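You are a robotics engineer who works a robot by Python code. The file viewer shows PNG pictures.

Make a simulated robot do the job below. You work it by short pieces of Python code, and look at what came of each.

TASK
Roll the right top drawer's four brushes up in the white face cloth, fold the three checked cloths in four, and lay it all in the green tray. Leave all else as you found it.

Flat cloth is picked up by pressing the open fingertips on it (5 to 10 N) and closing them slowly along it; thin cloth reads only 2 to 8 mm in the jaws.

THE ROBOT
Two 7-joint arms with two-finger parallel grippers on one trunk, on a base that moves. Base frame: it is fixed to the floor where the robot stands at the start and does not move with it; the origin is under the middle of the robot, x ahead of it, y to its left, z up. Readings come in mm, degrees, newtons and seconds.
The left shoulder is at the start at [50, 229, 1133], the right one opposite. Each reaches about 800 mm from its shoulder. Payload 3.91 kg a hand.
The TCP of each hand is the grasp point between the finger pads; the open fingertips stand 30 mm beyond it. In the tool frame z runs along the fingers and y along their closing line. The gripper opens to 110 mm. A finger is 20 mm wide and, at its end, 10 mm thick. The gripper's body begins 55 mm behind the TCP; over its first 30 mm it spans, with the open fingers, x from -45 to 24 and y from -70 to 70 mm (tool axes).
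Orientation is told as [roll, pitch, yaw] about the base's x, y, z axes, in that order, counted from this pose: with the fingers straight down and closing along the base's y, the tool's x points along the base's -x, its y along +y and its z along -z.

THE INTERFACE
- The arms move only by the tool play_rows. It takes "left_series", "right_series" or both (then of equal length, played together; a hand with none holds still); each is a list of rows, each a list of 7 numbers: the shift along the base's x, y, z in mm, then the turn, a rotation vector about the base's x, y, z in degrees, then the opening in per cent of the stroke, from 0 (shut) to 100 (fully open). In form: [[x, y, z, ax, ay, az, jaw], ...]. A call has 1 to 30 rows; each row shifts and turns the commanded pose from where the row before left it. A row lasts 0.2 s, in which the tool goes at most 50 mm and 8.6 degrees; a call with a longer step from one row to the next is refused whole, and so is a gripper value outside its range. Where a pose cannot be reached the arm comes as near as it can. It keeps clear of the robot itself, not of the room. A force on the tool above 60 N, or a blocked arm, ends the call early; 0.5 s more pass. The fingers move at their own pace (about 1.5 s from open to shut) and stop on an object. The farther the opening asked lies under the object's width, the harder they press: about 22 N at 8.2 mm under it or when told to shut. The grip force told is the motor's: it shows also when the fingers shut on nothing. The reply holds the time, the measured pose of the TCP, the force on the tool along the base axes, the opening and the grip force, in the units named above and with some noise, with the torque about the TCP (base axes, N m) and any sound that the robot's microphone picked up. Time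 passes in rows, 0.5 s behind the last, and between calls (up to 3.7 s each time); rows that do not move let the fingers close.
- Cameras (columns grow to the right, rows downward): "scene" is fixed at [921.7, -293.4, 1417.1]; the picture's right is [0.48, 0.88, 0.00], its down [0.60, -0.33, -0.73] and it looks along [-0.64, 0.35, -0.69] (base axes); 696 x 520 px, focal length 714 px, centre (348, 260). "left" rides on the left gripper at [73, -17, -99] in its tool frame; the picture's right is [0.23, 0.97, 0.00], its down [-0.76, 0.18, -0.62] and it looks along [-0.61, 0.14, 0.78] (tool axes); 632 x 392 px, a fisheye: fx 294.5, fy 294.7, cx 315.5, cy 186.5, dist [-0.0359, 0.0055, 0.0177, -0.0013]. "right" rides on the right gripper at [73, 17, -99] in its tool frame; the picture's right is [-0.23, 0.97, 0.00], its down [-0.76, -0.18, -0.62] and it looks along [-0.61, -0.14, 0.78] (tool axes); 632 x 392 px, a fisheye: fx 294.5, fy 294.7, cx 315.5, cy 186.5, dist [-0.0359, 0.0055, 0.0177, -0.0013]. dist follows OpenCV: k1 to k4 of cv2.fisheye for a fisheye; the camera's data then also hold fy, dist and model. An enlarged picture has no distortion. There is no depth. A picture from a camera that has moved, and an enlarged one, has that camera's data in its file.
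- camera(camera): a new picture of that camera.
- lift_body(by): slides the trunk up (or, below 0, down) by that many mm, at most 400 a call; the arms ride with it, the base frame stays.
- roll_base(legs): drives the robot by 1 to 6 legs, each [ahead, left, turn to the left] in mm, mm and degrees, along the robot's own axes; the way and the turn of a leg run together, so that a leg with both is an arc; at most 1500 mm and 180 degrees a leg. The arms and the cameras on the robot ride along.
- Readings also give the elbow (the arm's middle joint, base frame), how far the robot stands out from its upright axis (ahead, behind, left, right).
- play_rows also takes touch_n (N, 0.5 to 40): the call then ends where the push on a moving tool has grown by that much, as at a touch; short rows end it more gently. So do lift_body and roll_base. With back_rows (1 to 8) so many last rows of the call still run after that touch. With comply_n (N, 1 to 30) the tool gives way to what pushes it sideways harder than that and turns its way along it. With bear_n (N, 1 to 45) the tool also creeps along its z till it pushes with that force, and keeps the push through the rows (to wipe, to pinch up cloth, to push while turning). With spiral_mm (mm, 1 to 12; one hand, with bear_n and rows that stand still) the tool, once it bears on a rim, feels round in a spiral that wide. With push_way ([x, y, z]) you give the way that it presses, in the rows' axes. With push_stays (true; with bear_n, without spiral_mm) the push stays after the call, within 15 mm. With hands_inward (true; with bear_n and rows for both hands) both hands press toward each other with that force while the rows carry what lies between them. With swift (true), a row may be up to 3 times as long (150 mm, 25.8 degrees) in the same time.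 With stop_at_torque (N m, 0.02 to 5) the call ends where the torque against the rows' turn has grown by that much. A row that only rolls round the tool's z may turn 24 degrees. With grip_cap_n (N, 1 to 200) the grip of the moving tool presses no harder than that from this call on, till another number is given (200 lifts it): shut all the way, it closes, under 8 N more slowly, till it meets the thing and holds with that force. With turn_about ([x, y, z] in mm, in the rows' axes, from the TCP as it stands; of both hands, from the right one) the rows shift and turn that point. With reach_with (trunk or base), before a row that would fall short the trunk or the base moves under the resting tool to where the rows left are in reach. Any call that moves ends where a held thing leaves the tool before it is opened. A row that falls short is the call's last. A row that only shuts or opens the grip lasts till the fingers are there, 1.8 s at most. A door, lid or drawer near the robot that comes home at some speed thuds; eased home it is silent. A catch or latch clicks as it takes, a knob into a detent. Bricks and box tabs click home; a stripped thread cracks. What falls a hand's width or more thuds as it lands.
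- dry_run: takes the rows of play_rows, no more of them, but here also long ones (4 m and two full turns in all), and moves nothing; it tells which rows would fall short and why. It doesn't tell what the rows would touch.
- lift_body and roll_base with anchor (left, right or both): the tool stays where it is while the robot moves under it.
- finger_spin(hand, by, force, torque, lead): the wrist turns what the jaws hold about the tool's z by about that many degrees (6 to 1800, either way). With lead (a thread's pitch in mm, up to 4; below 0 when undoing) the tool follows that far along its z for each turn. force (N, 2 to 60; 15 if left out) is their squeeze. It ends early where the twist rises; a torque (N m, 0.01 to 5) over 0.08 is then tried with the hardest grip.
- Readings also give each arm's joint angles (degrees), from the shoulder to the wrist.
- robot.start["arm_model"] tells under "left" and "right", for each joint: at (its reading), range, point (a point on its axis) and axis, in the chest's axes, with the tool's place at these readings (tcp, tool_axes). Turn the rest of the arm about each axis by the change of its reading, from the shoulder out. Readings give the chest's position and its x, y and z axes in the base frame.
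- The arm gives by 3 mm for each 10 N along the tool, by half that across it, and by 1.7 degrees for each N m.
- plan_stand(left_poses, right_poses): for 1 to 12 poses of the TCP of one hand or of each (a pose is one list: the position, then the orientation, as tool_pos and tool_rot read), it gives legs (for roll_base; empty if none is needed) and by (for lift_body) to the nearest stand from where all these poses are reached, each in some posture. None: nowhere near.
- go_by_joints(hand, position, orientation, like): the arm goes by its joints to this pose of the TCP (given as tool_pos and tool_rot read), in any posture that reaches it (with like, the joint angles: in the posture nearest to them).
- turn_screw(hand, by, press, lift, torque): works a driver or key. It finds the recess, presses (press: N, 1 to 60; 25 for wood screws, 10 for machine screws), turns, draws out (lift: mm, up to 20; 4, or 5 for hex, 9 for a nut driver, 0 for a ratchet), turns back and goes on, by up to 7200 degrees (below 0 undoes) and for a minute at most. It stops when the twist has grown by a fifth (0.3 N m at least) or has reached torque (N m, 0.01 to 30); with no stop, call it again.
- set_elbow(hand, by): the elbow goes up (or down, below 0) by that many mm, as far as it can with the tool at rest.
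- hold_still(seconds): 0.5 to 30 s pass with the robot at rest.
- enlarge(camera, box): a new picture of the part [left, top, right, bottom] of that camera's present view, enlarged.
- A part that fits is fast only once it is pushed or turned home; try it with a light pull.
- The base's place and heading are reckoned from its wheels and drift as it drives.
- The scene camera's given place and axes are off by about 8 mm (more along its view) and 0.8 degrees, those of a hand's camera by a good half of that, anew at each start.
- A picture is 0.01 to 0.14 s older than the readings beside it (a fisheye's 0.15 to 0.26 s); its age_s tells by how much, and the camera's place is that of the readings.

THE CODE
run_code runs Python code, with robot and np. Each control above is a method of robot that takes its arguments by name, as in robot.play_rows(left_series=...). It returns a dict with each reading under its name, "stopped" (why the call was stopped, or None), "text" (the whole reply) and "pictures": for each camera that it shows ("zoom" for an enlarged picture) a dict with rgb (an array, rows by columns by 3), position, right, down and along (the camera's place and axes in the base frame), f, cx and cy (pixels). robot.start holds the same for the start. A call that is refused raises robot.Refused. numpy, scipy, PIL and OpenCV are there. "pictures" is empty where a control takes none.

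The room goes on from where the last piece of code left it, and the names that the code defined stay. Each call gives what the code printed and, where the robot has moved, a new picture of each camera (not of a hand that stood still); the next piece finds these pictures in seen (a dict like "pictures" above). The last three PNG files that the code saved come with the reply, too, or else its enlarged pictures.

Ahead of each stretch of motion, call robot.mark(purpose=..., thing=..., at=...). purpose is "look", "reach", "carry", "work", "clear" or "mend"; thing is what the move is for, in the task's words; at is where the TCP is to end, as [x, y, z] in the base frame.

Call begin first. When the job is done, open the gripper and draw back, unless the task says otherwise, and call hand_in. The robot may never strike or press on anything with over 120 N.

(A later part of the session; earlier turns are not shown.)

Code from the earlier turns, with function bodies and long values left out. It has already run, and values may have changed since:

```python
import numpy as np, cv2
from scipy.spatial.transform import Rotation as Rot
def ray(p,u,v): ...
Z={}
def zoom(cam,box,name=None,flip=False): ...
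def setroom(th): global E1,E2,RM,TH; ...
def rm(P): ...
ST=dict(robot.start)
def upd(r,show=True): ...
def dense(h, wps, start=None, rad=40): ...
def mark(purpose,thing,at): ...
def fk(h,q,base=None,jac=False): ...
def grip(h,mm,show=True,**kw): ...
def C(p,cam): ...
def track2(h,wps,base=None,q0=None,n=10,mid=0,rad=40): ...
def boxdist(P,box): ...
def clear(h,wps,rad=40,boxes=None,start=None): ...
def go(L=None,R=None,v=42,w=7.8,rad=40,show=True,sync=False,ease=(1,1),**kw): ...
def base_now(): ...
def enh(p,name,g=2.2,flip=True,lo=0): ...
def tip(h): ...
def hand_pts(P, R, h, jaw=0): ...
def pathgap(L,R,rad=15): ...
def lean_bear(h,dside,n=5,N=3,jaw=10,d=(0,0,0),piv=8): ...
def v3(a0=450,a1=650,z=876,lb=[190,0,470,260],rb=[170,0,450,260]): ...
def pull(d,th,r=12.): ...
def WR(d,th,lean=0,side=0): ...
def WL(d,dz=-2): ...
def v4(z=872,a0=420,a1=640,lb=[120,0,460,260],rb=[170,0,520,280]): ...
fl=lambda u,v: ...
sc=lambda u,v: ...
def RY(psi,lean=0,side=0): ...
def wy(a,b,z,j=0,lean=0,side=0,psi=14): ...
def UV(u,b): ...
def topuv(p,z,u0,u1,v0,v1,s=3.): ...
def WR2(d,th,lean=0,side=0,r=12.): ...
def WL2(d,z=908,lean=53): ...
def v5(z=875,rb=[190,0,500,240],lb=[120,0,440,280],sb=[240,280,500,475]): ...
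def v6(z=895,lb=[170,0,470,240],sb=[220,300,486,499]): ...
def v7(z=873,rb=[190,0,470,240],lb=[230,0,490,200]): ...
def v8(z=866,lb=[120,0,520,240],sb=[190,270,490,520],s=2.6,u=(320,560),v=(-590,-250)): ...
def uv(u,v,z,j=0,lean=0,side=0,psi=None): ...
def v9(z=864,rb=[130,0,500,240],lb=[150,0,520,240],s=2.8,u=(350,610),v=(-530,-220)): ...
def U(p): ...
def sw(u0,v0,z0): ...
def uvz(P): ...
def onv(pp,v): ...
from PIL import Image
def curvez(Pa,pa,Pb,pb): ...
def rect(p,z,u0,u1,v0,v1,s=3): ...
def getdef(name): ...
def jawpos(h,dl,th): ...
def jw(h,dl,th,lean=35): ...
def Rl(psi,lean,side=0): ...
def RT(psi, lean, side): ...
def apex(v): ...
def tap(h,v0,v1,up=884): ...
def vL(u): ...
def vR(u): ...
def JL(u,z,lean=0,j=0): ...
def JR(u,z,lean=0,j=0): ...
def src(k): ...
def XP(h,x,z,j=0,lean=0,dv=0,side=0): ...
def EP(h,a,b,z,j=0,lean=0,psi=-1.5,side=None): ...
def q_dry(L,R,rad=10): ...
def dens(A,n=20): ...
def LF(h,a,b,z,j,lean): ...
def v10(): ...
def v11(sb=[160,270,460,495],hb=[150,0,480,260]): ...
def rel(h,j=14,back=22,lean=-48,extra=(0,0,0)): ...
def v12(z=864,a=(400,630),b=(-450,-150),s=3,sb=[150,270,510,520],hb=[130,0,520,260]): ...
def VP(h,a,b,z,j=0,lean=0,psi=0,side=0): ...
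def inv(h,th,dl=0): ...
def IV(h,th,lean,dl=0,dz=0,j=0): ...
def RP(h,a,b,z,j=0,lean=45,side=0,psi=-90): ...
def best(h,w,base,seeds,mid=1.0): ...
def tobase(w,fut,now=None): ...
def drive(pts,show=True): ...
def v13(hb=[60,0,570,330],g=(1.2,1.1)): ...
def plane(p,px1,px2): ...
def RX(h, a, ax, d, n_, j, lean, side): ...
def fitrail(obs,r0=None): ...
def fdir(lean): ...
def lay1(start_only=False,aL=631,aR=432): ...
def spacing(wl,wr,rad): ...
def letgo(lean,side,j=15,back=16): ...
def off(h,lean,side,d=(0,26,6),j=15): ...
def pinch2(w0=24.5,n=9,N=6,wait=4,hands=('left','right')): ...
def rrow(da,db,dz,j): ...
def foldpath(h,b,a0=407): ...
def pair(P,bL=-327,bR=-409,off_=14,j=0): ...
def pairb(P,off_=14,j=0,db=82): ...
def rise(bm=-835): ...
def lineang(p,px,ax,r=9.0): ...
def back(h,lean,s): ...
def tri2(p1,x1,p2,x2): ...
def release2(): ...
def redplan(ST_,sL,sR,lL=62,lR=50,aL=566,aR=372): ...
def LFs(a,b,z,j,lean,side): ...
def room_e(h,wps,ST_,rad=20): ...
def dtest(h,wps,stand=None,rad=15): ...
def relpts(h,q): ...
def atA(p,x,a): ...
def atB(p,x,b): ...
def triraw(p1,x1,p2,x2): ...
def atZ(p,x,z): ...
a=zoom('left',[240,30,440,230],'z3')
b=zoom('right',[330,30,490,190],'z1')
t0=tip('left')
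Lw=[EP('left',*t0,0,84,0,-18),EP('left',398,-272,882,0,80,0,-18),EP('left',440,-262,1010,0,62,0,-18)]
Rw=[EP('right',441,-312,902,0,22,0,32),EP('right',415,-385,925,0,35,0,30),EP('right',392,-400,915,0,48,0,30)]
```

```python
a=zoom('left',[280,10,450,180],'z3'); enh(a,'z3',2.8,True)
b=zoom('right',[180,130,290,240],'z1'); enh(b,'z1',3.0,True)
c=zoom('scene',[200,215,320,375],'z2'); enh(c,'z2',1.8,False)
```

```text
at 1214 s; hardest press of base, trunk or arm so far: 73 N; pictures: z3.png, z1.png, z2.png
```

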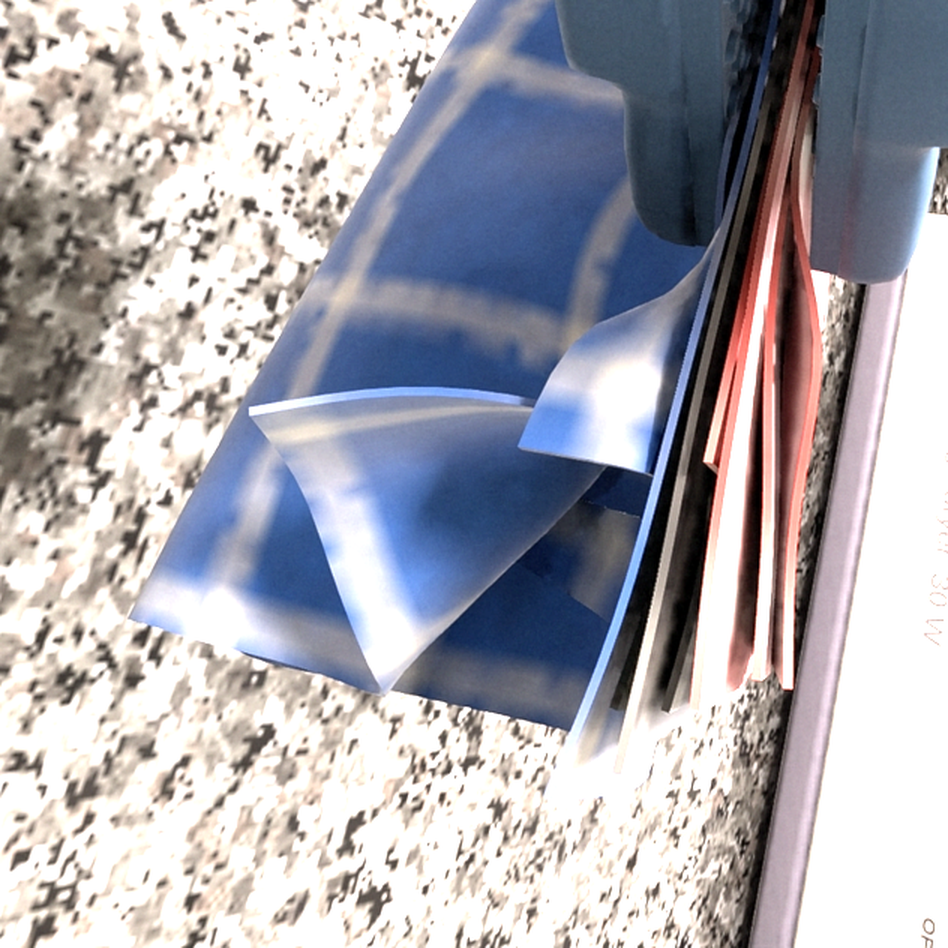

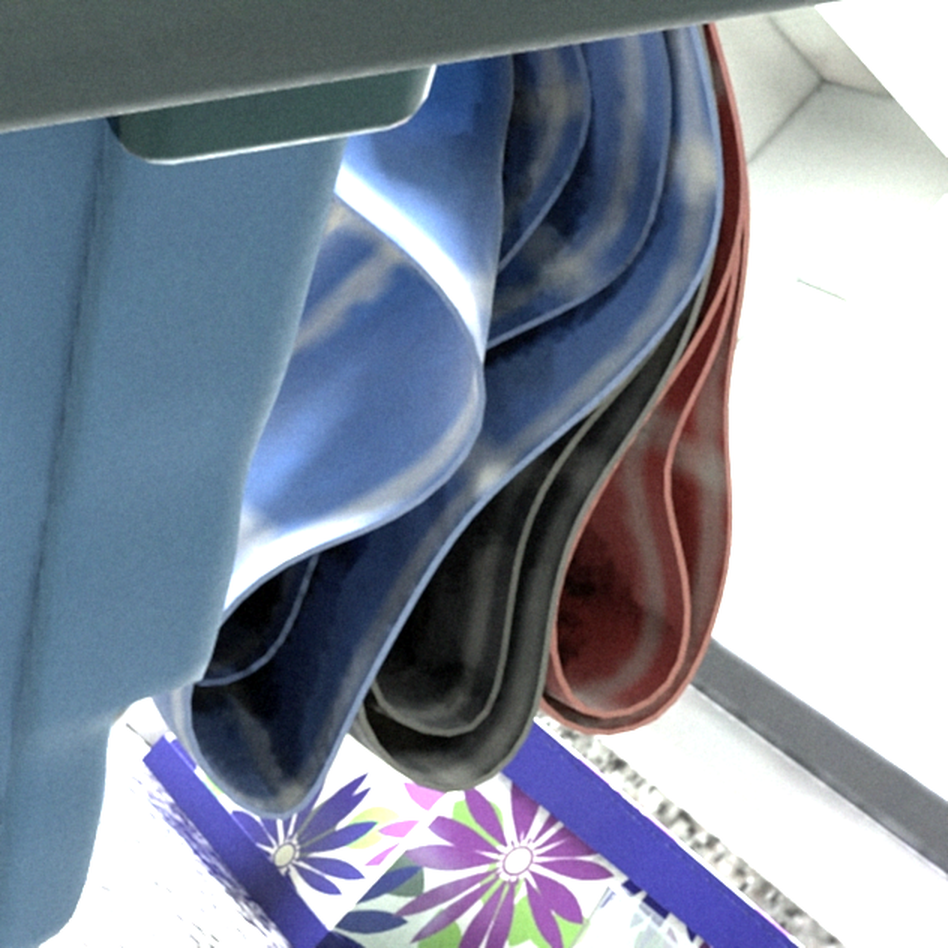

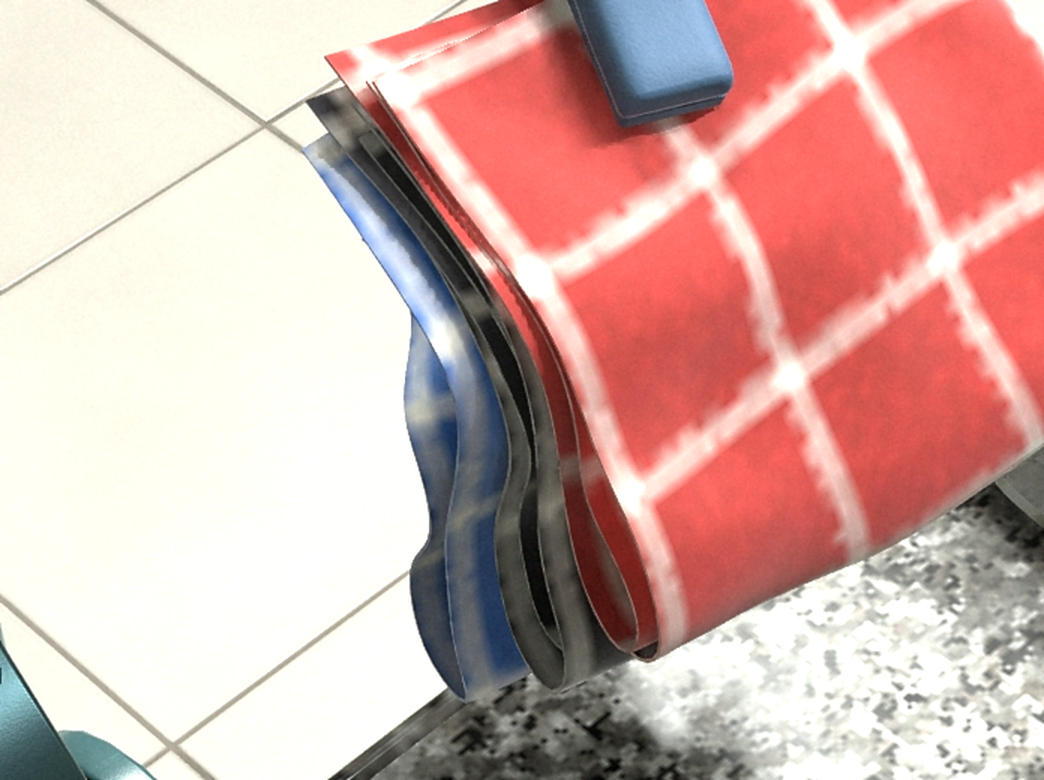

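```python
pl=C(Z['z3'],'left'); pr=C(Z['z1'],'right')
print('apex',tri2(pl,(385,693),pr,(483,380)))
print('blue fold',tri2(pl,(132,618),pr,(270,815)), tri2(pl,(132,618),pr,(190,720)))
print(atB(pr,(270,815),-335),atB(pr,(450,790),-325),atB(pr,(600,733),-320),atB(pr,(335,195),-330),atB(pr,(483,380),-330),atB(pr,(235,600),-330))
for b in (-300,-305,-310,-315,-320): print(b,atB(pl,(250,412),b))
for a in (380,390,400,410,420): print(a,atA(pl,(250,412),a),atA(pl,(530,400),a))
print(tip('left'),rm(pl['position']).round())
```

```text
apex (array([ 448., -324.,  968.]), [2.4, 2.4])
blue fold (array([ 455., -332.,  918.]), [7.6, 7.6]) (array([ 447., -328.,  922.]), [3.1, 3.1])
[ 460. -335.  922.] [ 483. -325.  935.] [ 496. -320.  951.] [ 420. -330.  973.] [ 446. -330.  970.] [ 443. -330.  937.]
-300 [ 458. -300.  912.]
-305 [ 514. -305.  841.]
-310 [ 569. -310.  770.]
-315 [ 624. -315.  700.]
-320 [ 679. -320.  629.]
380 [ 380. -293. 1013.] [ 380. -288. 1035.]
390 [ 390. -294. 1000.] [ 390. -288. 1027.]
400 [ 400. -295.  987.] [ 400. -289. 1018.]
410 [ 410. -296.  974.] [ 410. -289. 1009.]
420 [ 420. -297.  962.] [ 420. -289. 1000.]
[ 440.4 -261.5 1010.3] [ 324. -288. 1085.]
at 1214 s; hardest press of base, trunk or arm so far: 73 N; pictures: none, as the robot has not moved
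```

```python
STT=(60,-470,-70)
pre=EP('left',690,-790,1235,0,64,-20,-18)
c_=tobase(pre,STT); print(np.round(c_[0]),rm(c_[1][:,2]).round(2))
Lw=[EP('left',490,-190,1130,0,64,15,-18),c_]
print(dtest('left',Lw,None,60))
after=[EP('left',790,-895,1150,0,62,0,-18),EP('left',790,-905,1095,0,62,0,-18),EP('left',755,-905,1070,0,55,0,-18),EP('left',800,-905,1022,0,40,0,-18)]
full=Lw+[tobase(w,STT) for w in after]
print(dtest('left',full,None,30))
Q,E=track2('left',full,rad=30)
for i in range(0,len(Q),10):
    e=rm(fk('left',Q[i])[2][3]); bn=base_now()
    er=Rot.from_euler('z',STT[2]-bn[2],degrees=True).apply(e-np.array([bn[0],bn[1],0]))+np.array([STT[0],STT[1],0])
    print(Q[i].round(),E[i].round(1),e.round(),er.round())
```

```text
[ 483.   51. 1248.] [ 0.78  0.46 -0.42]
(12, 'every row is in reach', [45, 44, 5, 117, -163, 102, -57], 1)
(20, 'every row is in reach', [71, 50, -57, 61, -143, 71, -18], 1)
[  -2.   -2.   -0.  143. -162.   79.  -95.] 0.0 [  48. -201.  890.] [ 285. -449.  890.]
[  26.   18.   -2.  139. -163.   97.  -68.] 0.1 [189. -96. 944.] [ 432. -546.  944.]
[  45.   45.    4.  117. -163.  101.  -55.] 0.2 [ 209.   28. 1058.] [ 555. -523. 1058.]
[  73.   53.  -54.   79. -163.   82.  -17.] 0.3 [ 232.   49. 1152.] [ 583. -538. 1152.]
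[  72.   53.  -62.   77. -163.   77.   -9.] 0.2 [ 234.   47. 1148.] [ 581. -540. 1148.]
[  70.   52.  -61.   78. -158.   79.   -8.] 0.0 [ 234.   45. 1141.] [ 580. -540. 1141.]
[  71.   50.  -57.   61. -143.   71.  -18.] 0.0 [ 244.   36. 1140.] [ 574. -554. 1140.]
at 1216 s; hardest press of base, trunk or arm so far: 73 N; pictures: scene
```

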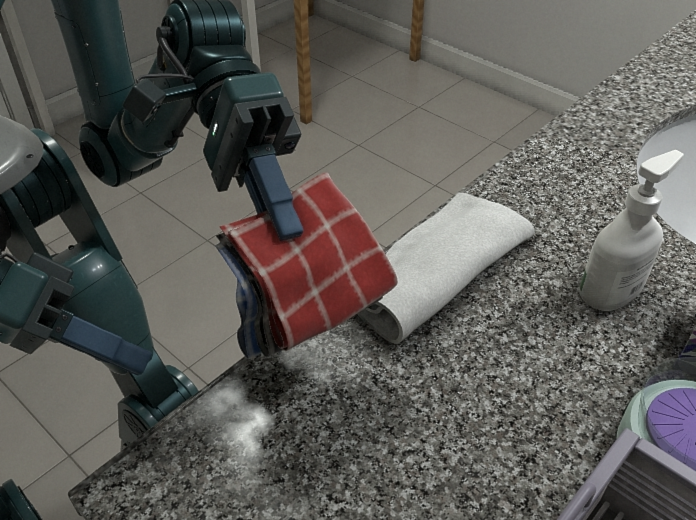

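```python
pre=EP('left',690,-790,1235,0,70,-20,-18)
c_=tobase(pre,STT)
Lw=[EP('left',485,-190,1135,0,68,15,-18),c_]
mark('carry','three folded checked cloths',c_[0])
go(L=Lw,v=34,w=6,rad=70)
r=upd(robot.set_elbow(hand='right',by=-220)); print(r['text'][-300:])
print(relpts('right',np.array(ST['right_joint angles'])))
a=zoom('left',[260,10,460,210],'z3'); enh(a,'z3',2.2,True)
```

```text
t=1219.6
 left: [ 481.9   50.1 1244.6] z[ 0.81  0.49 -0.33] y[-0.22 -0.26 -0.94] F[-1.2  0.1  1.1] w=7.0 g=21.9 q=[40, 63, -5, 120, -154, 90, -40] elb=[ 148.   84. 1103.]
 right: [ 373.  -415.1  931.6] z[ 0.64  0.5  -0.58] y[-0.67  0.   -0.74] F[ 0.8 -0.7 -0.6] w=0.0 g=17.1 q=[75, 32, -112, 130, 3, -63, 22] elb=[ 306. -795. 1122.]
 chest [  -7. -420. 1200.] hd 0.3
t=1221.8
 left: [ 481.2   50.6 1244.6] z[ 0.81  0.49 -0.33] y[-0.22 -0.27 -0.94] F[-1.1  0.2  1.1] w=7.0 g=21.5 q=[40, 63, -4, 120, -154, 90, -40] elb=[ 147.   84. 1103.]
 right: [ 372.7 -414.8  931.9] z[ 0.64  0.51 -0.58] y[-0.67 -0.01 -0.74] F[ 0.8 -0.6 -0.4] w=0.0 g=17.2 q=[7, 17, -45, 130, 5, -68, -50] elb=[  95. -728.  905.]
 chest [  -8. -420. 1201.] hd 0.3
 up): [-420.0, 83.0]
robot x, y, heading: [128.1, -397.6, 19.7]
stands out: [520.0, 300.0, 580.0, 380.0]
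chest position: [131.1, -399.4, 1200.6]
chest axes: [[0.9425, 0.3343, 0.0001], [-0.3343, 0.9425, -0.0001], [-0.0001, 0.0001, 1.0]]
hardest press of base, trunk or arm so far: 73 N
stops so far: 2
(array([ 102., -308.,  905.]), 324, array([ 258.,  -91., 1042.]), 416)
at 1222 s; hardest press of base, trunk or arm so far: 73 N; pictures: scene, left, z3.png
```

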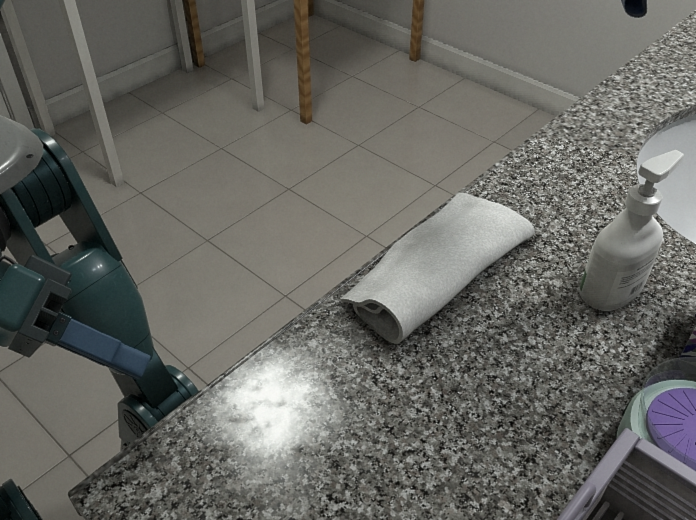

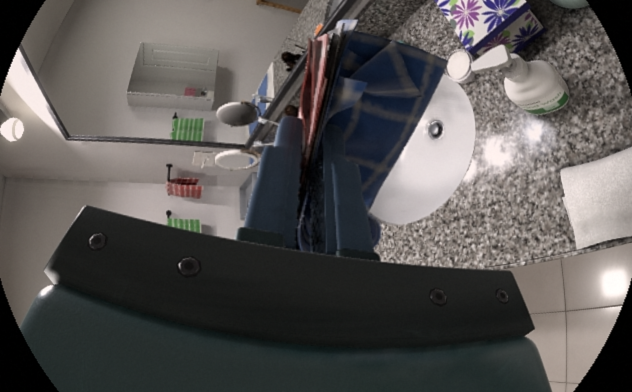

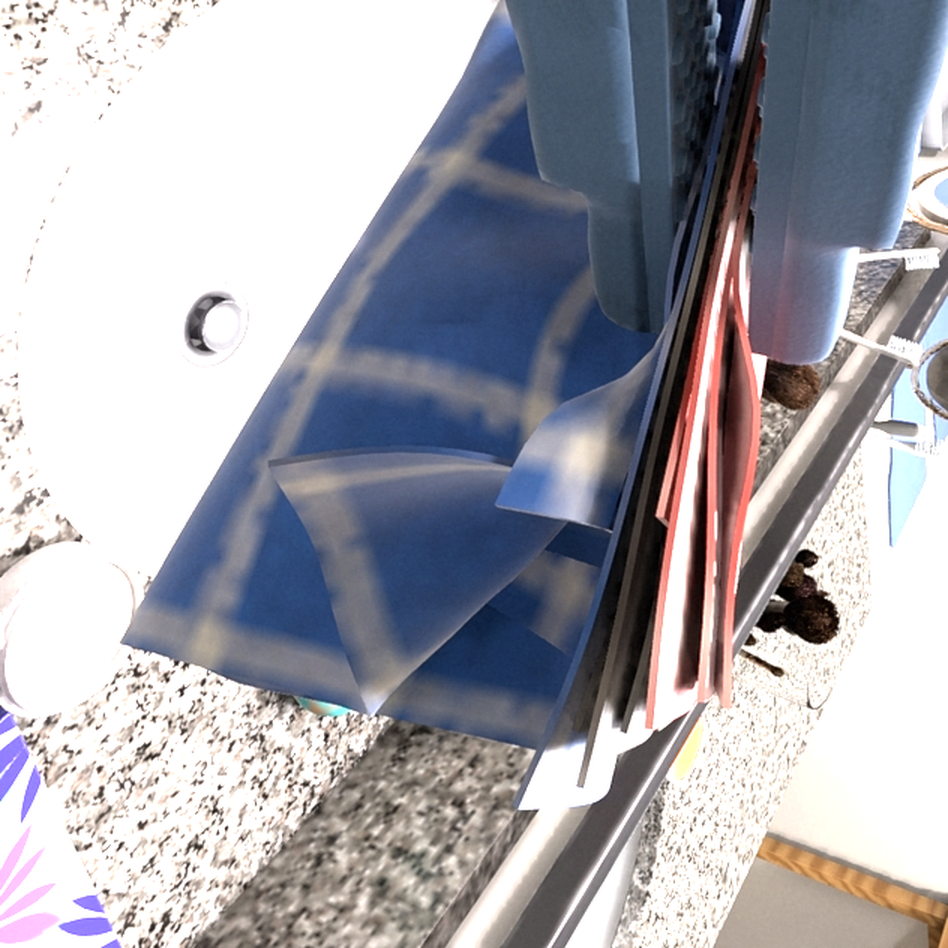

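```python
mark('carry','three folded checked cloths',pre[0])
r=drive([(56,-470,-70)])
print(tip('left'),tip('right'))
for c in ['left','right']:
    p=robot.camera(camera=c)['pictures'][c]; globals()['T'+c]=p
    Image.fromarray(p['rgb']).rotate(180).resize((948,588),Image.LANCZOS).save(f'now_{c}.png')
```

```text
t=1225.2
 left: [ 661.8 -772.7 1244.7] z[ 0.73 -0.6  -0.33] y[-0.32  0.12 -0.94] F[-0.2  1.1  1. ] w=7.0 g=21.7 q=[40, 63, -4, 120, -154, 90, -40] elb=[ 582. -446. 1103.]
 right: [ 186.3 -826.1  932. ] z[ 0.69 -0.44 -0.58] y[-0.23  0.63 -0.74] F[-0.4 -0.8 -0.5] w=0.0 g=17.3 q=[7, 18, -45, 130, 5, -68, -49] elb=[-201. -669.  905.]
 chest [  54. -470. 1201.] hd -70.1
[ 683.7 -790.7 1234.8] [ 207.  -839.2  914.6]
at 1225 s; hardest press of base, trunk or arm so far: 73 N; pictures: scene, right, left, now_left.png, now_right.png
```

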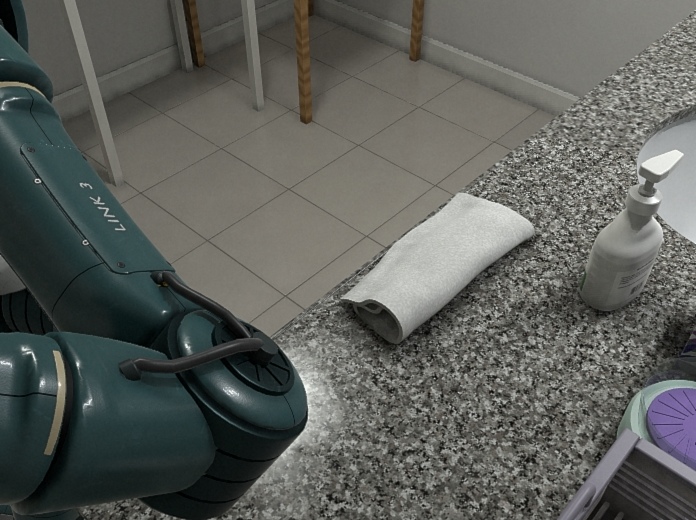

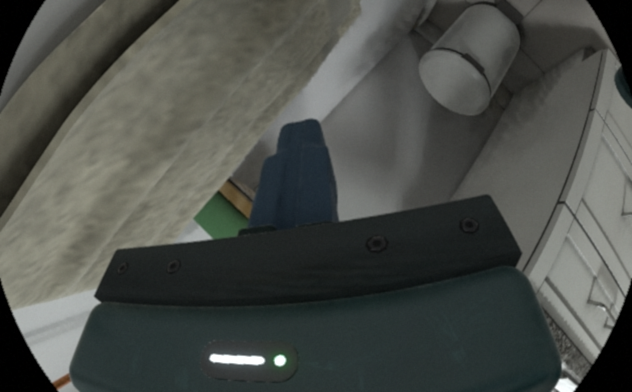

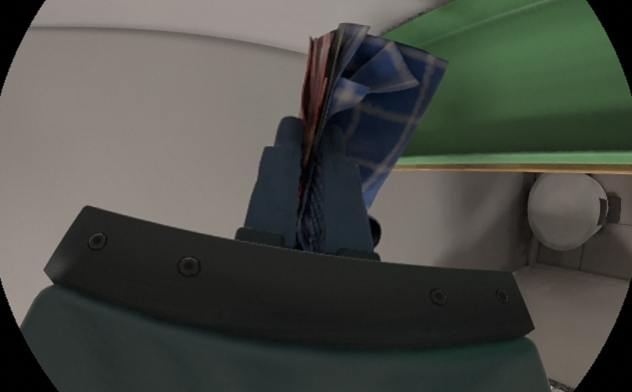

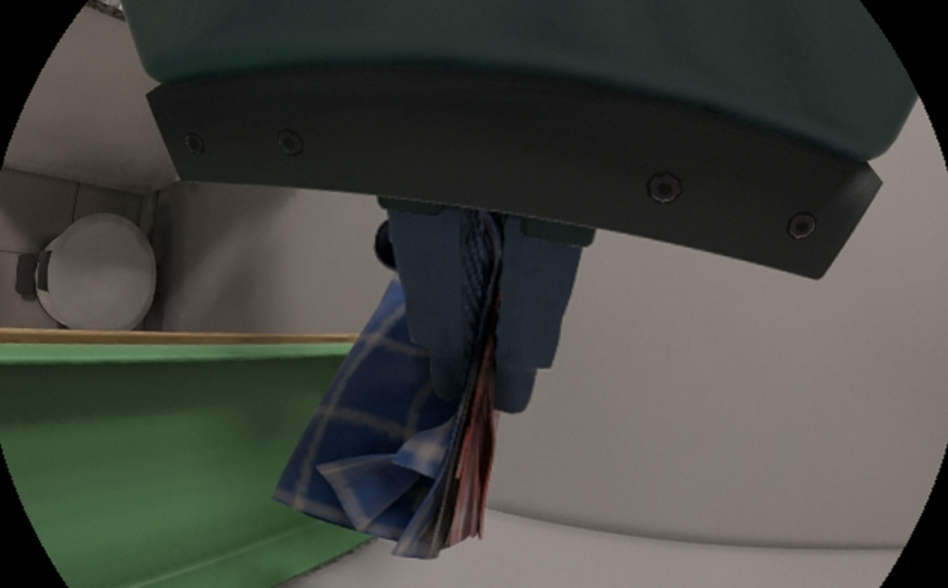

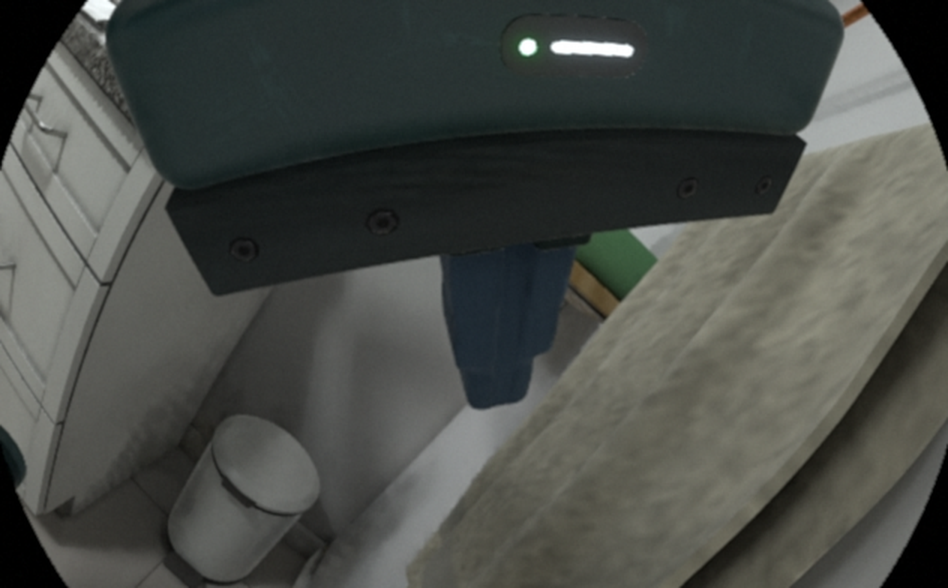

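```python
pl=C(Tleft,'left'); print(rm(pl['position']).round(),rm(Tright['position']).round())
ims=[rect(pl,(0,0,z),(0,1,0),(1,0,0),-1030,-770,440,960,1.7,None,20) for z in (1057,1007)]
Image.fromarray(np.clip(np.hstack(ims)*1.5,0,255).astype(np.uint8)).save('t1.png')
a=zoom('left',[380,0,620,200],'z3'); enh(a,'z3',1.8,True); TZ1=C(a,'left')
```

```text
[ 557. -772. 1293.] [  65. -819.  952.]
at 1227 s; hardest press of base, trunk or arm so far: 73 N; pictures: t1.png, z3.png
```

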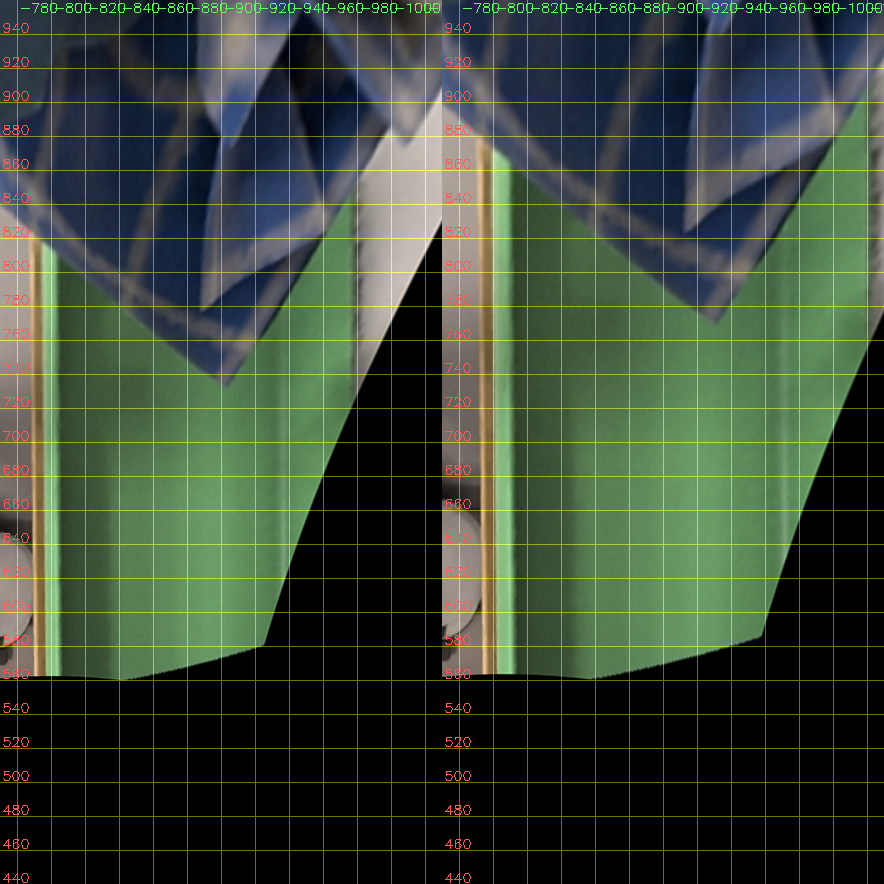

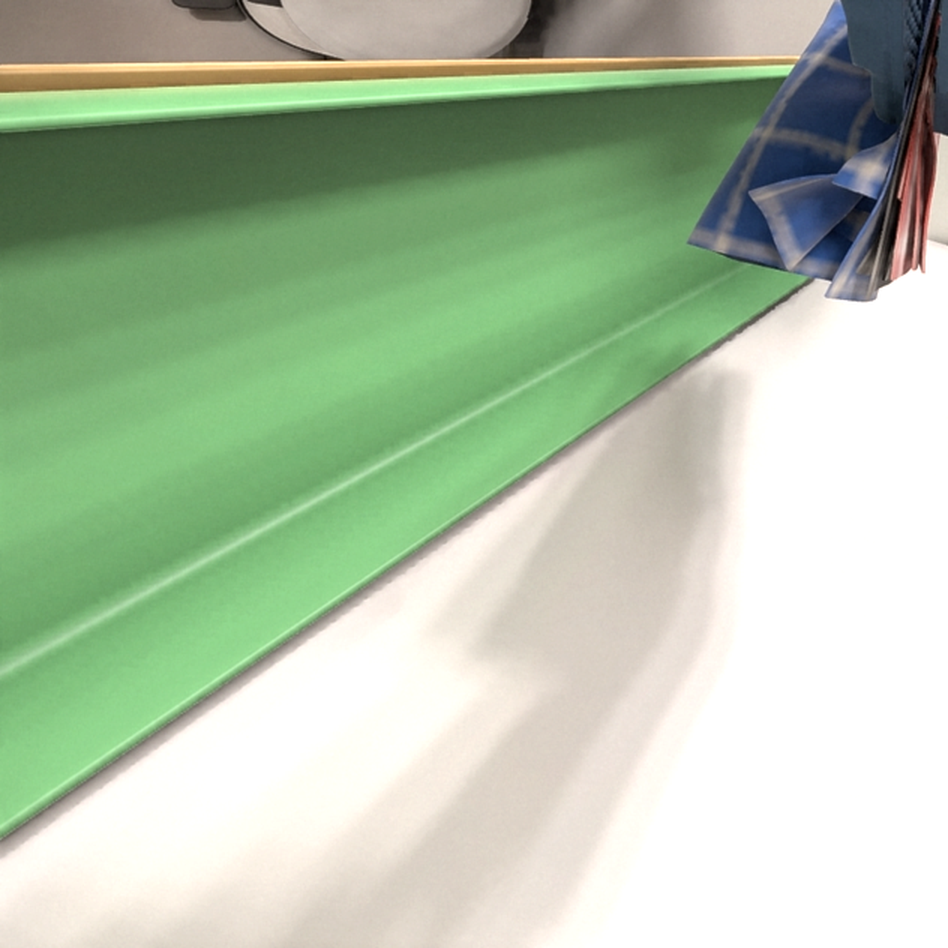

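```python
def rawB(p,x,b):
    c,d=ray(p,*x); c=rm(c); d=RM.T@d; return (c+d*(b-c[1])/d[1]).round()
for x in [(300,52),(200,33),(100,27)]: print(rawB(pl,x,-982))
TB={'frontwall':[(465,928),(-805,-799),(1000,1062)],'backwall':[(465,928),(-978,-972),(1000,1062)],'wall':[(-500,1000),(-1100,-982),(0,2500)],'floor':[(465,928),(-978,-799),(985,1007)],'end':[(920,1000),(-978,-799),(985,1062)],'near':[(465,472),(-978,-799),(985,1062)],'copper':[(-300,760),(-990,-895),(1380,1420)],'chrome':[(-200,450),(-990,-905),(1095,1145)]}
def clr(h,wps,boxes,rad=15,start=None):
    pos,rot,jaw=dense(h,wps,rad=rad,start=start); out={}
    for i in range(0,len(pos),5):
        P=hand_pts(rm(pos[i]),rot[i].as_matrix(),h,jaw[i]*1.1)
        for k,b in boxes.items():
            d=boxdist(P,b).min()
            if d<out.get(k,(1e9,))[0]: out[k]=(round(d),i)
    print({k:v for k,v in out.items() if v[0]<70})
land=[EP('left',790,-892,1150,0,62,0,-18),EP('left',795,-896,1095,0,60,0,-18),EP('left',752,-896,1068,0,52,0,-18),EP('left',795,-896,1024,0,40,0,-18),EP('left',795,-896,1028,20,40,0,-18)]
clr('left',land,TB); clear('left',land,15,TB)
print(dtest('left',land))
```

```text
[ 990. -982. 1118.]
[ 985. -982. 1289.]
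[ 989. -982. 1455.]
{'frontwall': (12, 440), 'backwall': (66, 285), 'wall': (28, 210), 'floor': (3, 490)}
{'frontwall': (23, 500), 'wall': (30, 500), 'floor': (8, 500)}
(11, 'every row is in reach', [67, 50, -50, 64, -146, 74, -20], 1)
at 1230 s; hardest press of base, trunk or arm so far: 73 N; pictures: scene
```

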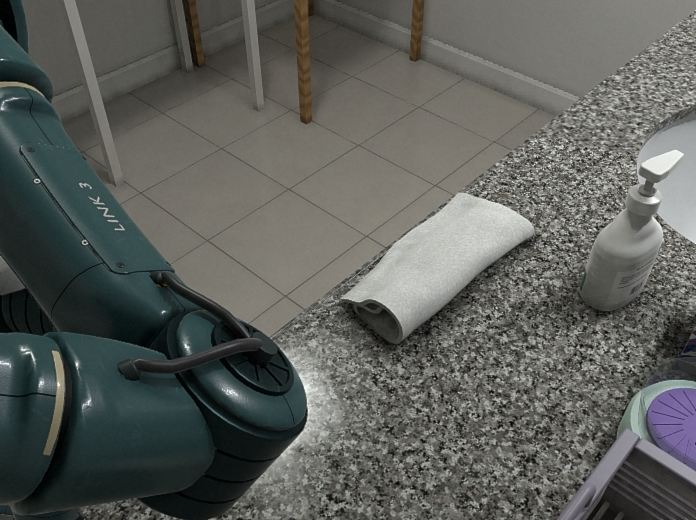

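```python
Lw=[EP('left',760,-870,1200,0,66,-5,-18),EP('left',792,-892,1150,0,62,0,-18)]
mark('carry','three folded checked cloths',EP('left',795,-896,1024,0,40,0,-18)[0])
go(L=Lw,v=26,w=6,rad=40)
p=robot.camera(camera='left')['pictures']['left']; Tl2=p; pl2=C(p,'left'); print(rm(pl2['position']).round(),tip('left'))
ims=[rect(pl2,(0,0,z),(0,1,0),(1,0,0),-1030,-770,640,1000,1.9,None,20) for z in (1057,1007)]
Image.fromarray(np.clip(np.hstack(ims)*1.5,0,255).astype(np.uint8)).save('t1.png')
a=zoom('left',[280,0,600,300],'z3'); enh(a,'z3',1.8,True); TZ2=C(a,'left')
```

```text
t=1231.9
 left: [ 766.9 -881.4 1163.1] z[ 0.84 -0.31 -0.44] y[-0.47  0.   -0.89] F[0.2 1.1 1.2] w=7.0 g=21.8 q=[74, 54, -56, 77, -162, 80, -17] elb=[ 578. -538. 1158.]
 right: [ 186.7 -825.8  932. ] z[ 0.69 -0.44 -0.58] y[-0.23  0.63 -0.74] F[-0.3 -0.9 -0.6] w=0.0 g=17.2 q=[7, 18, -45, 130, 5, -68, -49] elb=[-201. -670.  904.]
 chest [  55. -469. 1200.] hd -70.1
[ 676. -917. 1224.] [ 792.2 -890.6 1149.8]
at 1232 s; hardest press of base, trunk or arm so far: 73 N; pictures: scene, left, t1.png, z3.png
```

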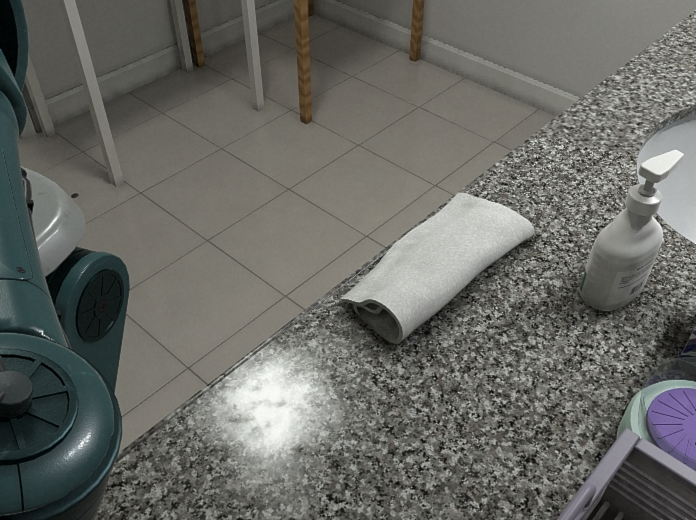

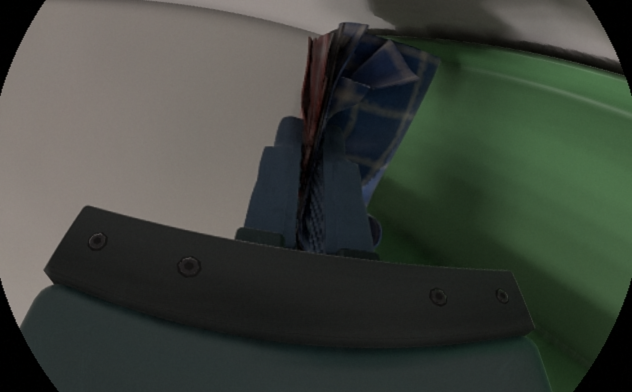

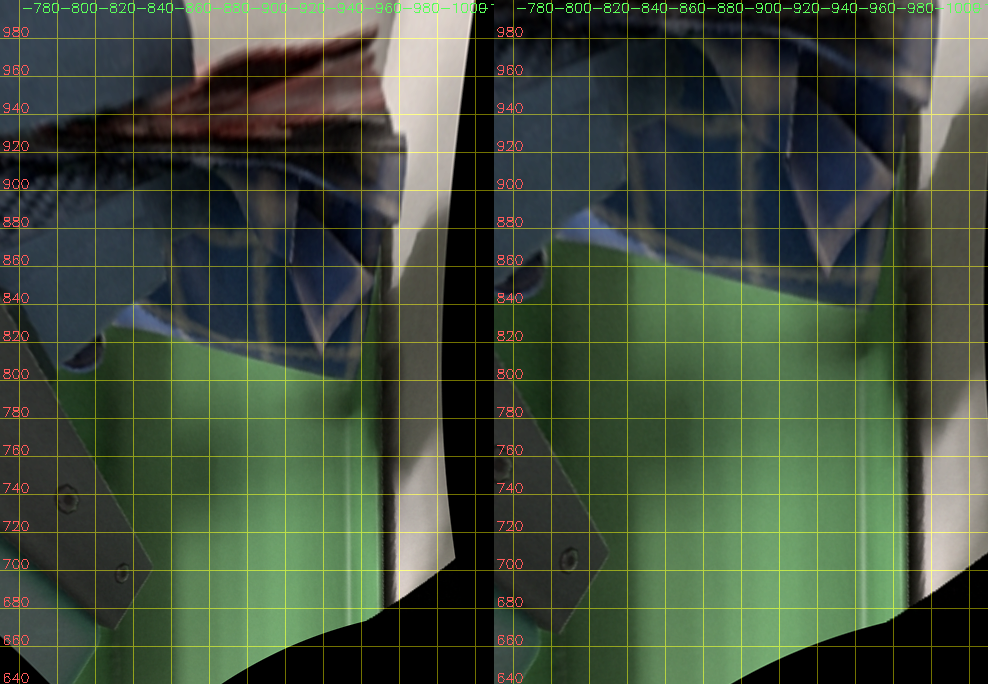

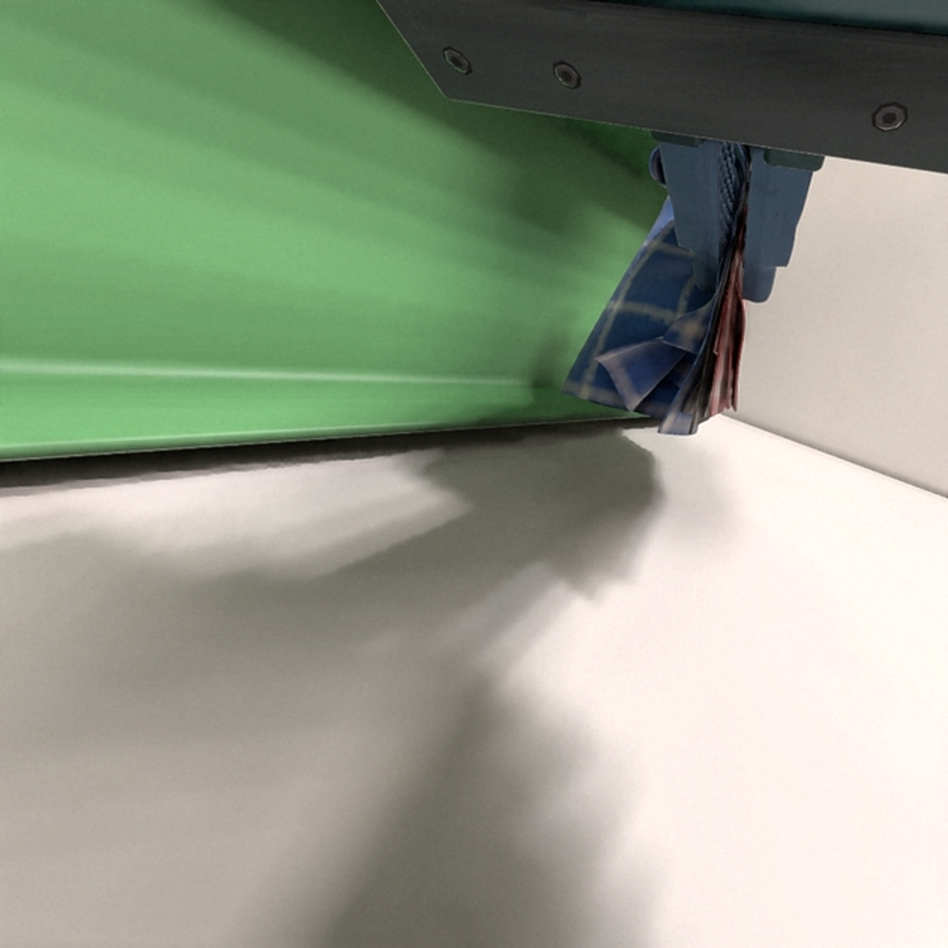

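```python
Lw=[EP('left',818,-890,1112,0,62,0,-18),EP('left',800,-890,1092,0,60,0,-18),EP('left',763,-890,1074,0,55,0,-18)]
print(dtest('left',Lw))
go(L=Lw,v=12,w=4,rad=15,touch_n=6)
print(tip('left'))
a=zoom('left',[260,0,500,240],'z3'); enh(a,'z3',2.6,True)
```

```text
(5, 'every row is in reach', [67, 54, -56, 81, -159, 80, -10], 1)
t=1239.2
 left: [ 739.9 -881.8 1090.1] z[ 0.78 -0.31 -0.55] y[-0.58 -0.   -0.82] F[-0.2  1.3  0.9] w=7.0 g=22.1 q=[69, 55, -59, 81, -157, 80, -9] elb=[ 579. -528. 1141.]
 right: [ 186.7 -825.8  932. ] z[ 0.69 -0.44 -0.58] y[-0.23  0.63 -0.74] F[-0.1 -0.7 -0.7] w=0.0 g=16.8 q=[7, 18, -45, 130, 5, -68, -49] elb=[-201. -669.  905.]
 chest [  55. -469. 1201.] hd -70.1
[ 763.2 -891.1 1073.7]
at 1239 s; hardest press of base, trunk or arm so far: 73 N; pictures: scene, left, z3.png
```

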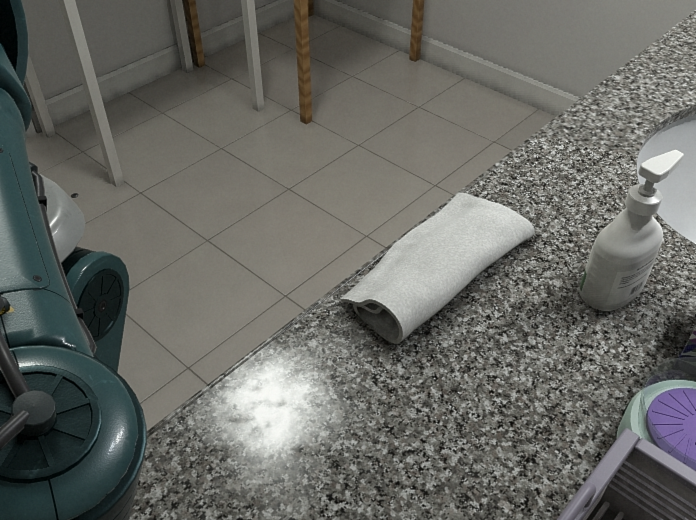

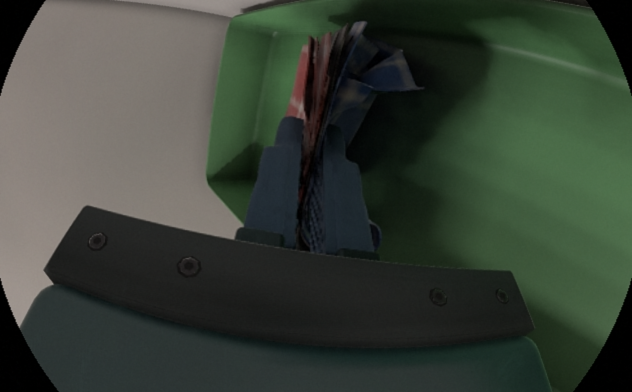

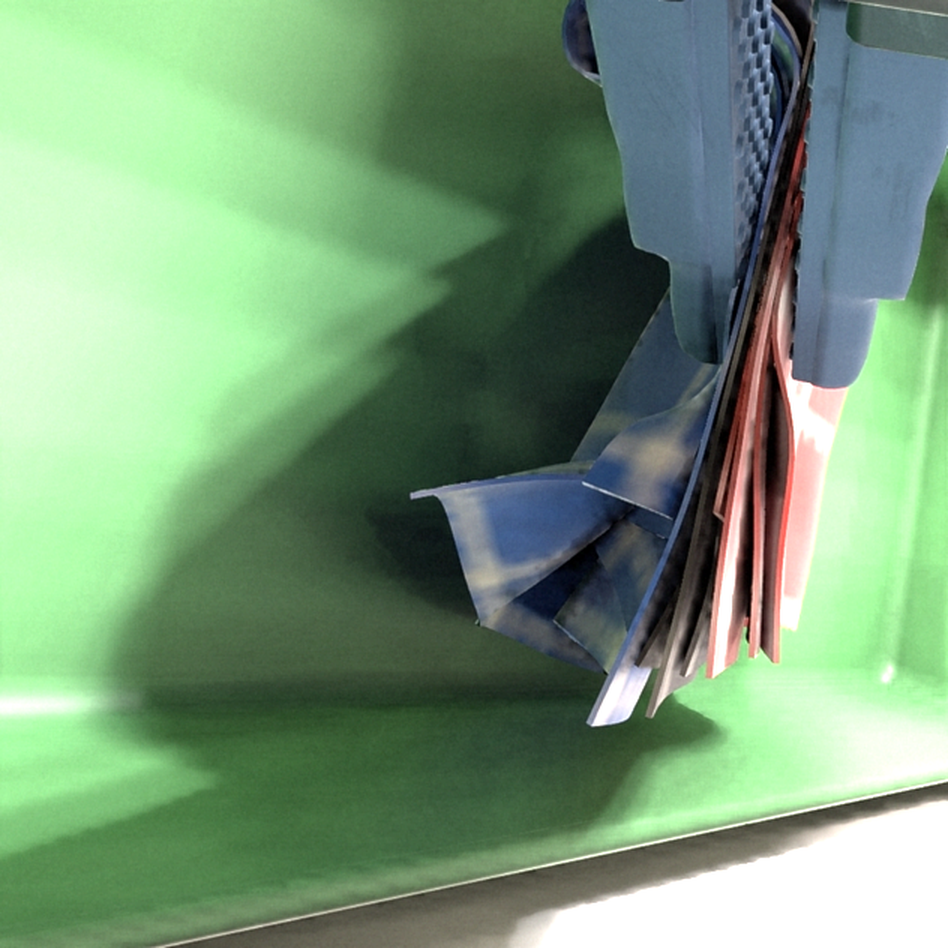

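```python
p=robot.camera(camera='left')['pictures']['left']; Tl3=p; pl3=C(p,'left'); pz=C(Z['z3'],'left'); print(rm(pl3['position']).round())
def rawZ(p,x,z):
    c,d=ray(p,*x); c=rm(c); d=RM.T@d; return (c+d*(z-c[2])/d[2]).round()
for z in(1057,1062,1068): print(z,rawZ(pl3,(207,180),z),rawZ(pl3,(232,17),z),rawZ(pl3,(280,4),z))
for z in(1007,1012,1018): print(z,rawZ(pl3,(274,32),z),rawZ(pl3,(255,150),z),rawZ(pl3,(560,62),z))
for z in(1012,1022,1032,1042): print('corner',atZ(pz,(410,495),z),'apex',atZ(pz,(485,625),z),'fold',atZ(pz,(600,670),z))
```

```text
[ 657. -917. 1162.]
1057 [ 931. -799. 1057.] [ 934. -968. 1057.] [ 846. -970. 1057.]
1062 [ 918. -804. 1062.] [ 921. -966. 1062.] [ 837. -968. 1062.]
1068 [ 902. -811. 1068.] [ 905. -963. 1068.] [ 826. -965. 1068.]
1007 [ 934. -963. 1007.] [ 925. -833. 1007.] [ 673. -965. 1007.]
1012 [ 925. -961. 1012.] [ 916. -836. 1012.] [ 672. -963. 1012.]
1018 [ 914. -959. 1018.] [ 906. -839. 1018.] [ 671. -961. 1018.]
corner [ 745. -931. 1012.] apex [ 769. -951. 1012.] fold [ 802. -959. 1012.]
corner [ 739. -930. 1022.] apex [ 762. -949. 1022.] fold [ 792. -956. 1022.]
corner [ 733. -929. 1032.] apex [ 754. -947. 1032.] fold [ 783. -953. 1032.]
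corner [ 728. -928. 1042.] apex [ 747. -944. 1042.] fold [ 773. -951. 1042.]
at 1241 s; hardest press of base, trunk or arm so far: 73 N; pictures: none, as the robot has not moved
```

```python
Lw=[EP('left',772,-890,1062,0,53,0,-18),EP('left',792,-887,1046,0,48,0,-18)]
go(L=Lw,v=7,w=3,rad=10,touch_n=6)
print(tip('left'))
a=zoom('left',[250,0,470,220],'z3'); enh(a,'z3',3.0,True)
```

```text
t=1245.5
 left: [ 770.5 -877.7 1065.4] z[ 0.71 -0.31 -0.63] y[-0.67 -0.   -0.75] F[-0.3  1.3  1. ] w=7.0 g=21.8 q=[68, 55, -57, 72, -150, 74, -13] elb=[ 578. -527. 1139.]
 right: [ 186.7 -825.8  932. ] z[ 0.69 -0.44 -0.58] y[-0.23  0.63 -0.74] F[-0.4 -0.8 -0.8] w=0.0 g=17.1 q=[7, 18, -45, 130, 5, -68, -49] elb=[-201. -669.  905.]
 chest [  55. -469. 1201.] hd -70.1
[ 791.8 -887.  1046.4]
at 1246 s; hardest press of base, trunk or arm so far: 73 N; pictures: scene, left, z3.png
```

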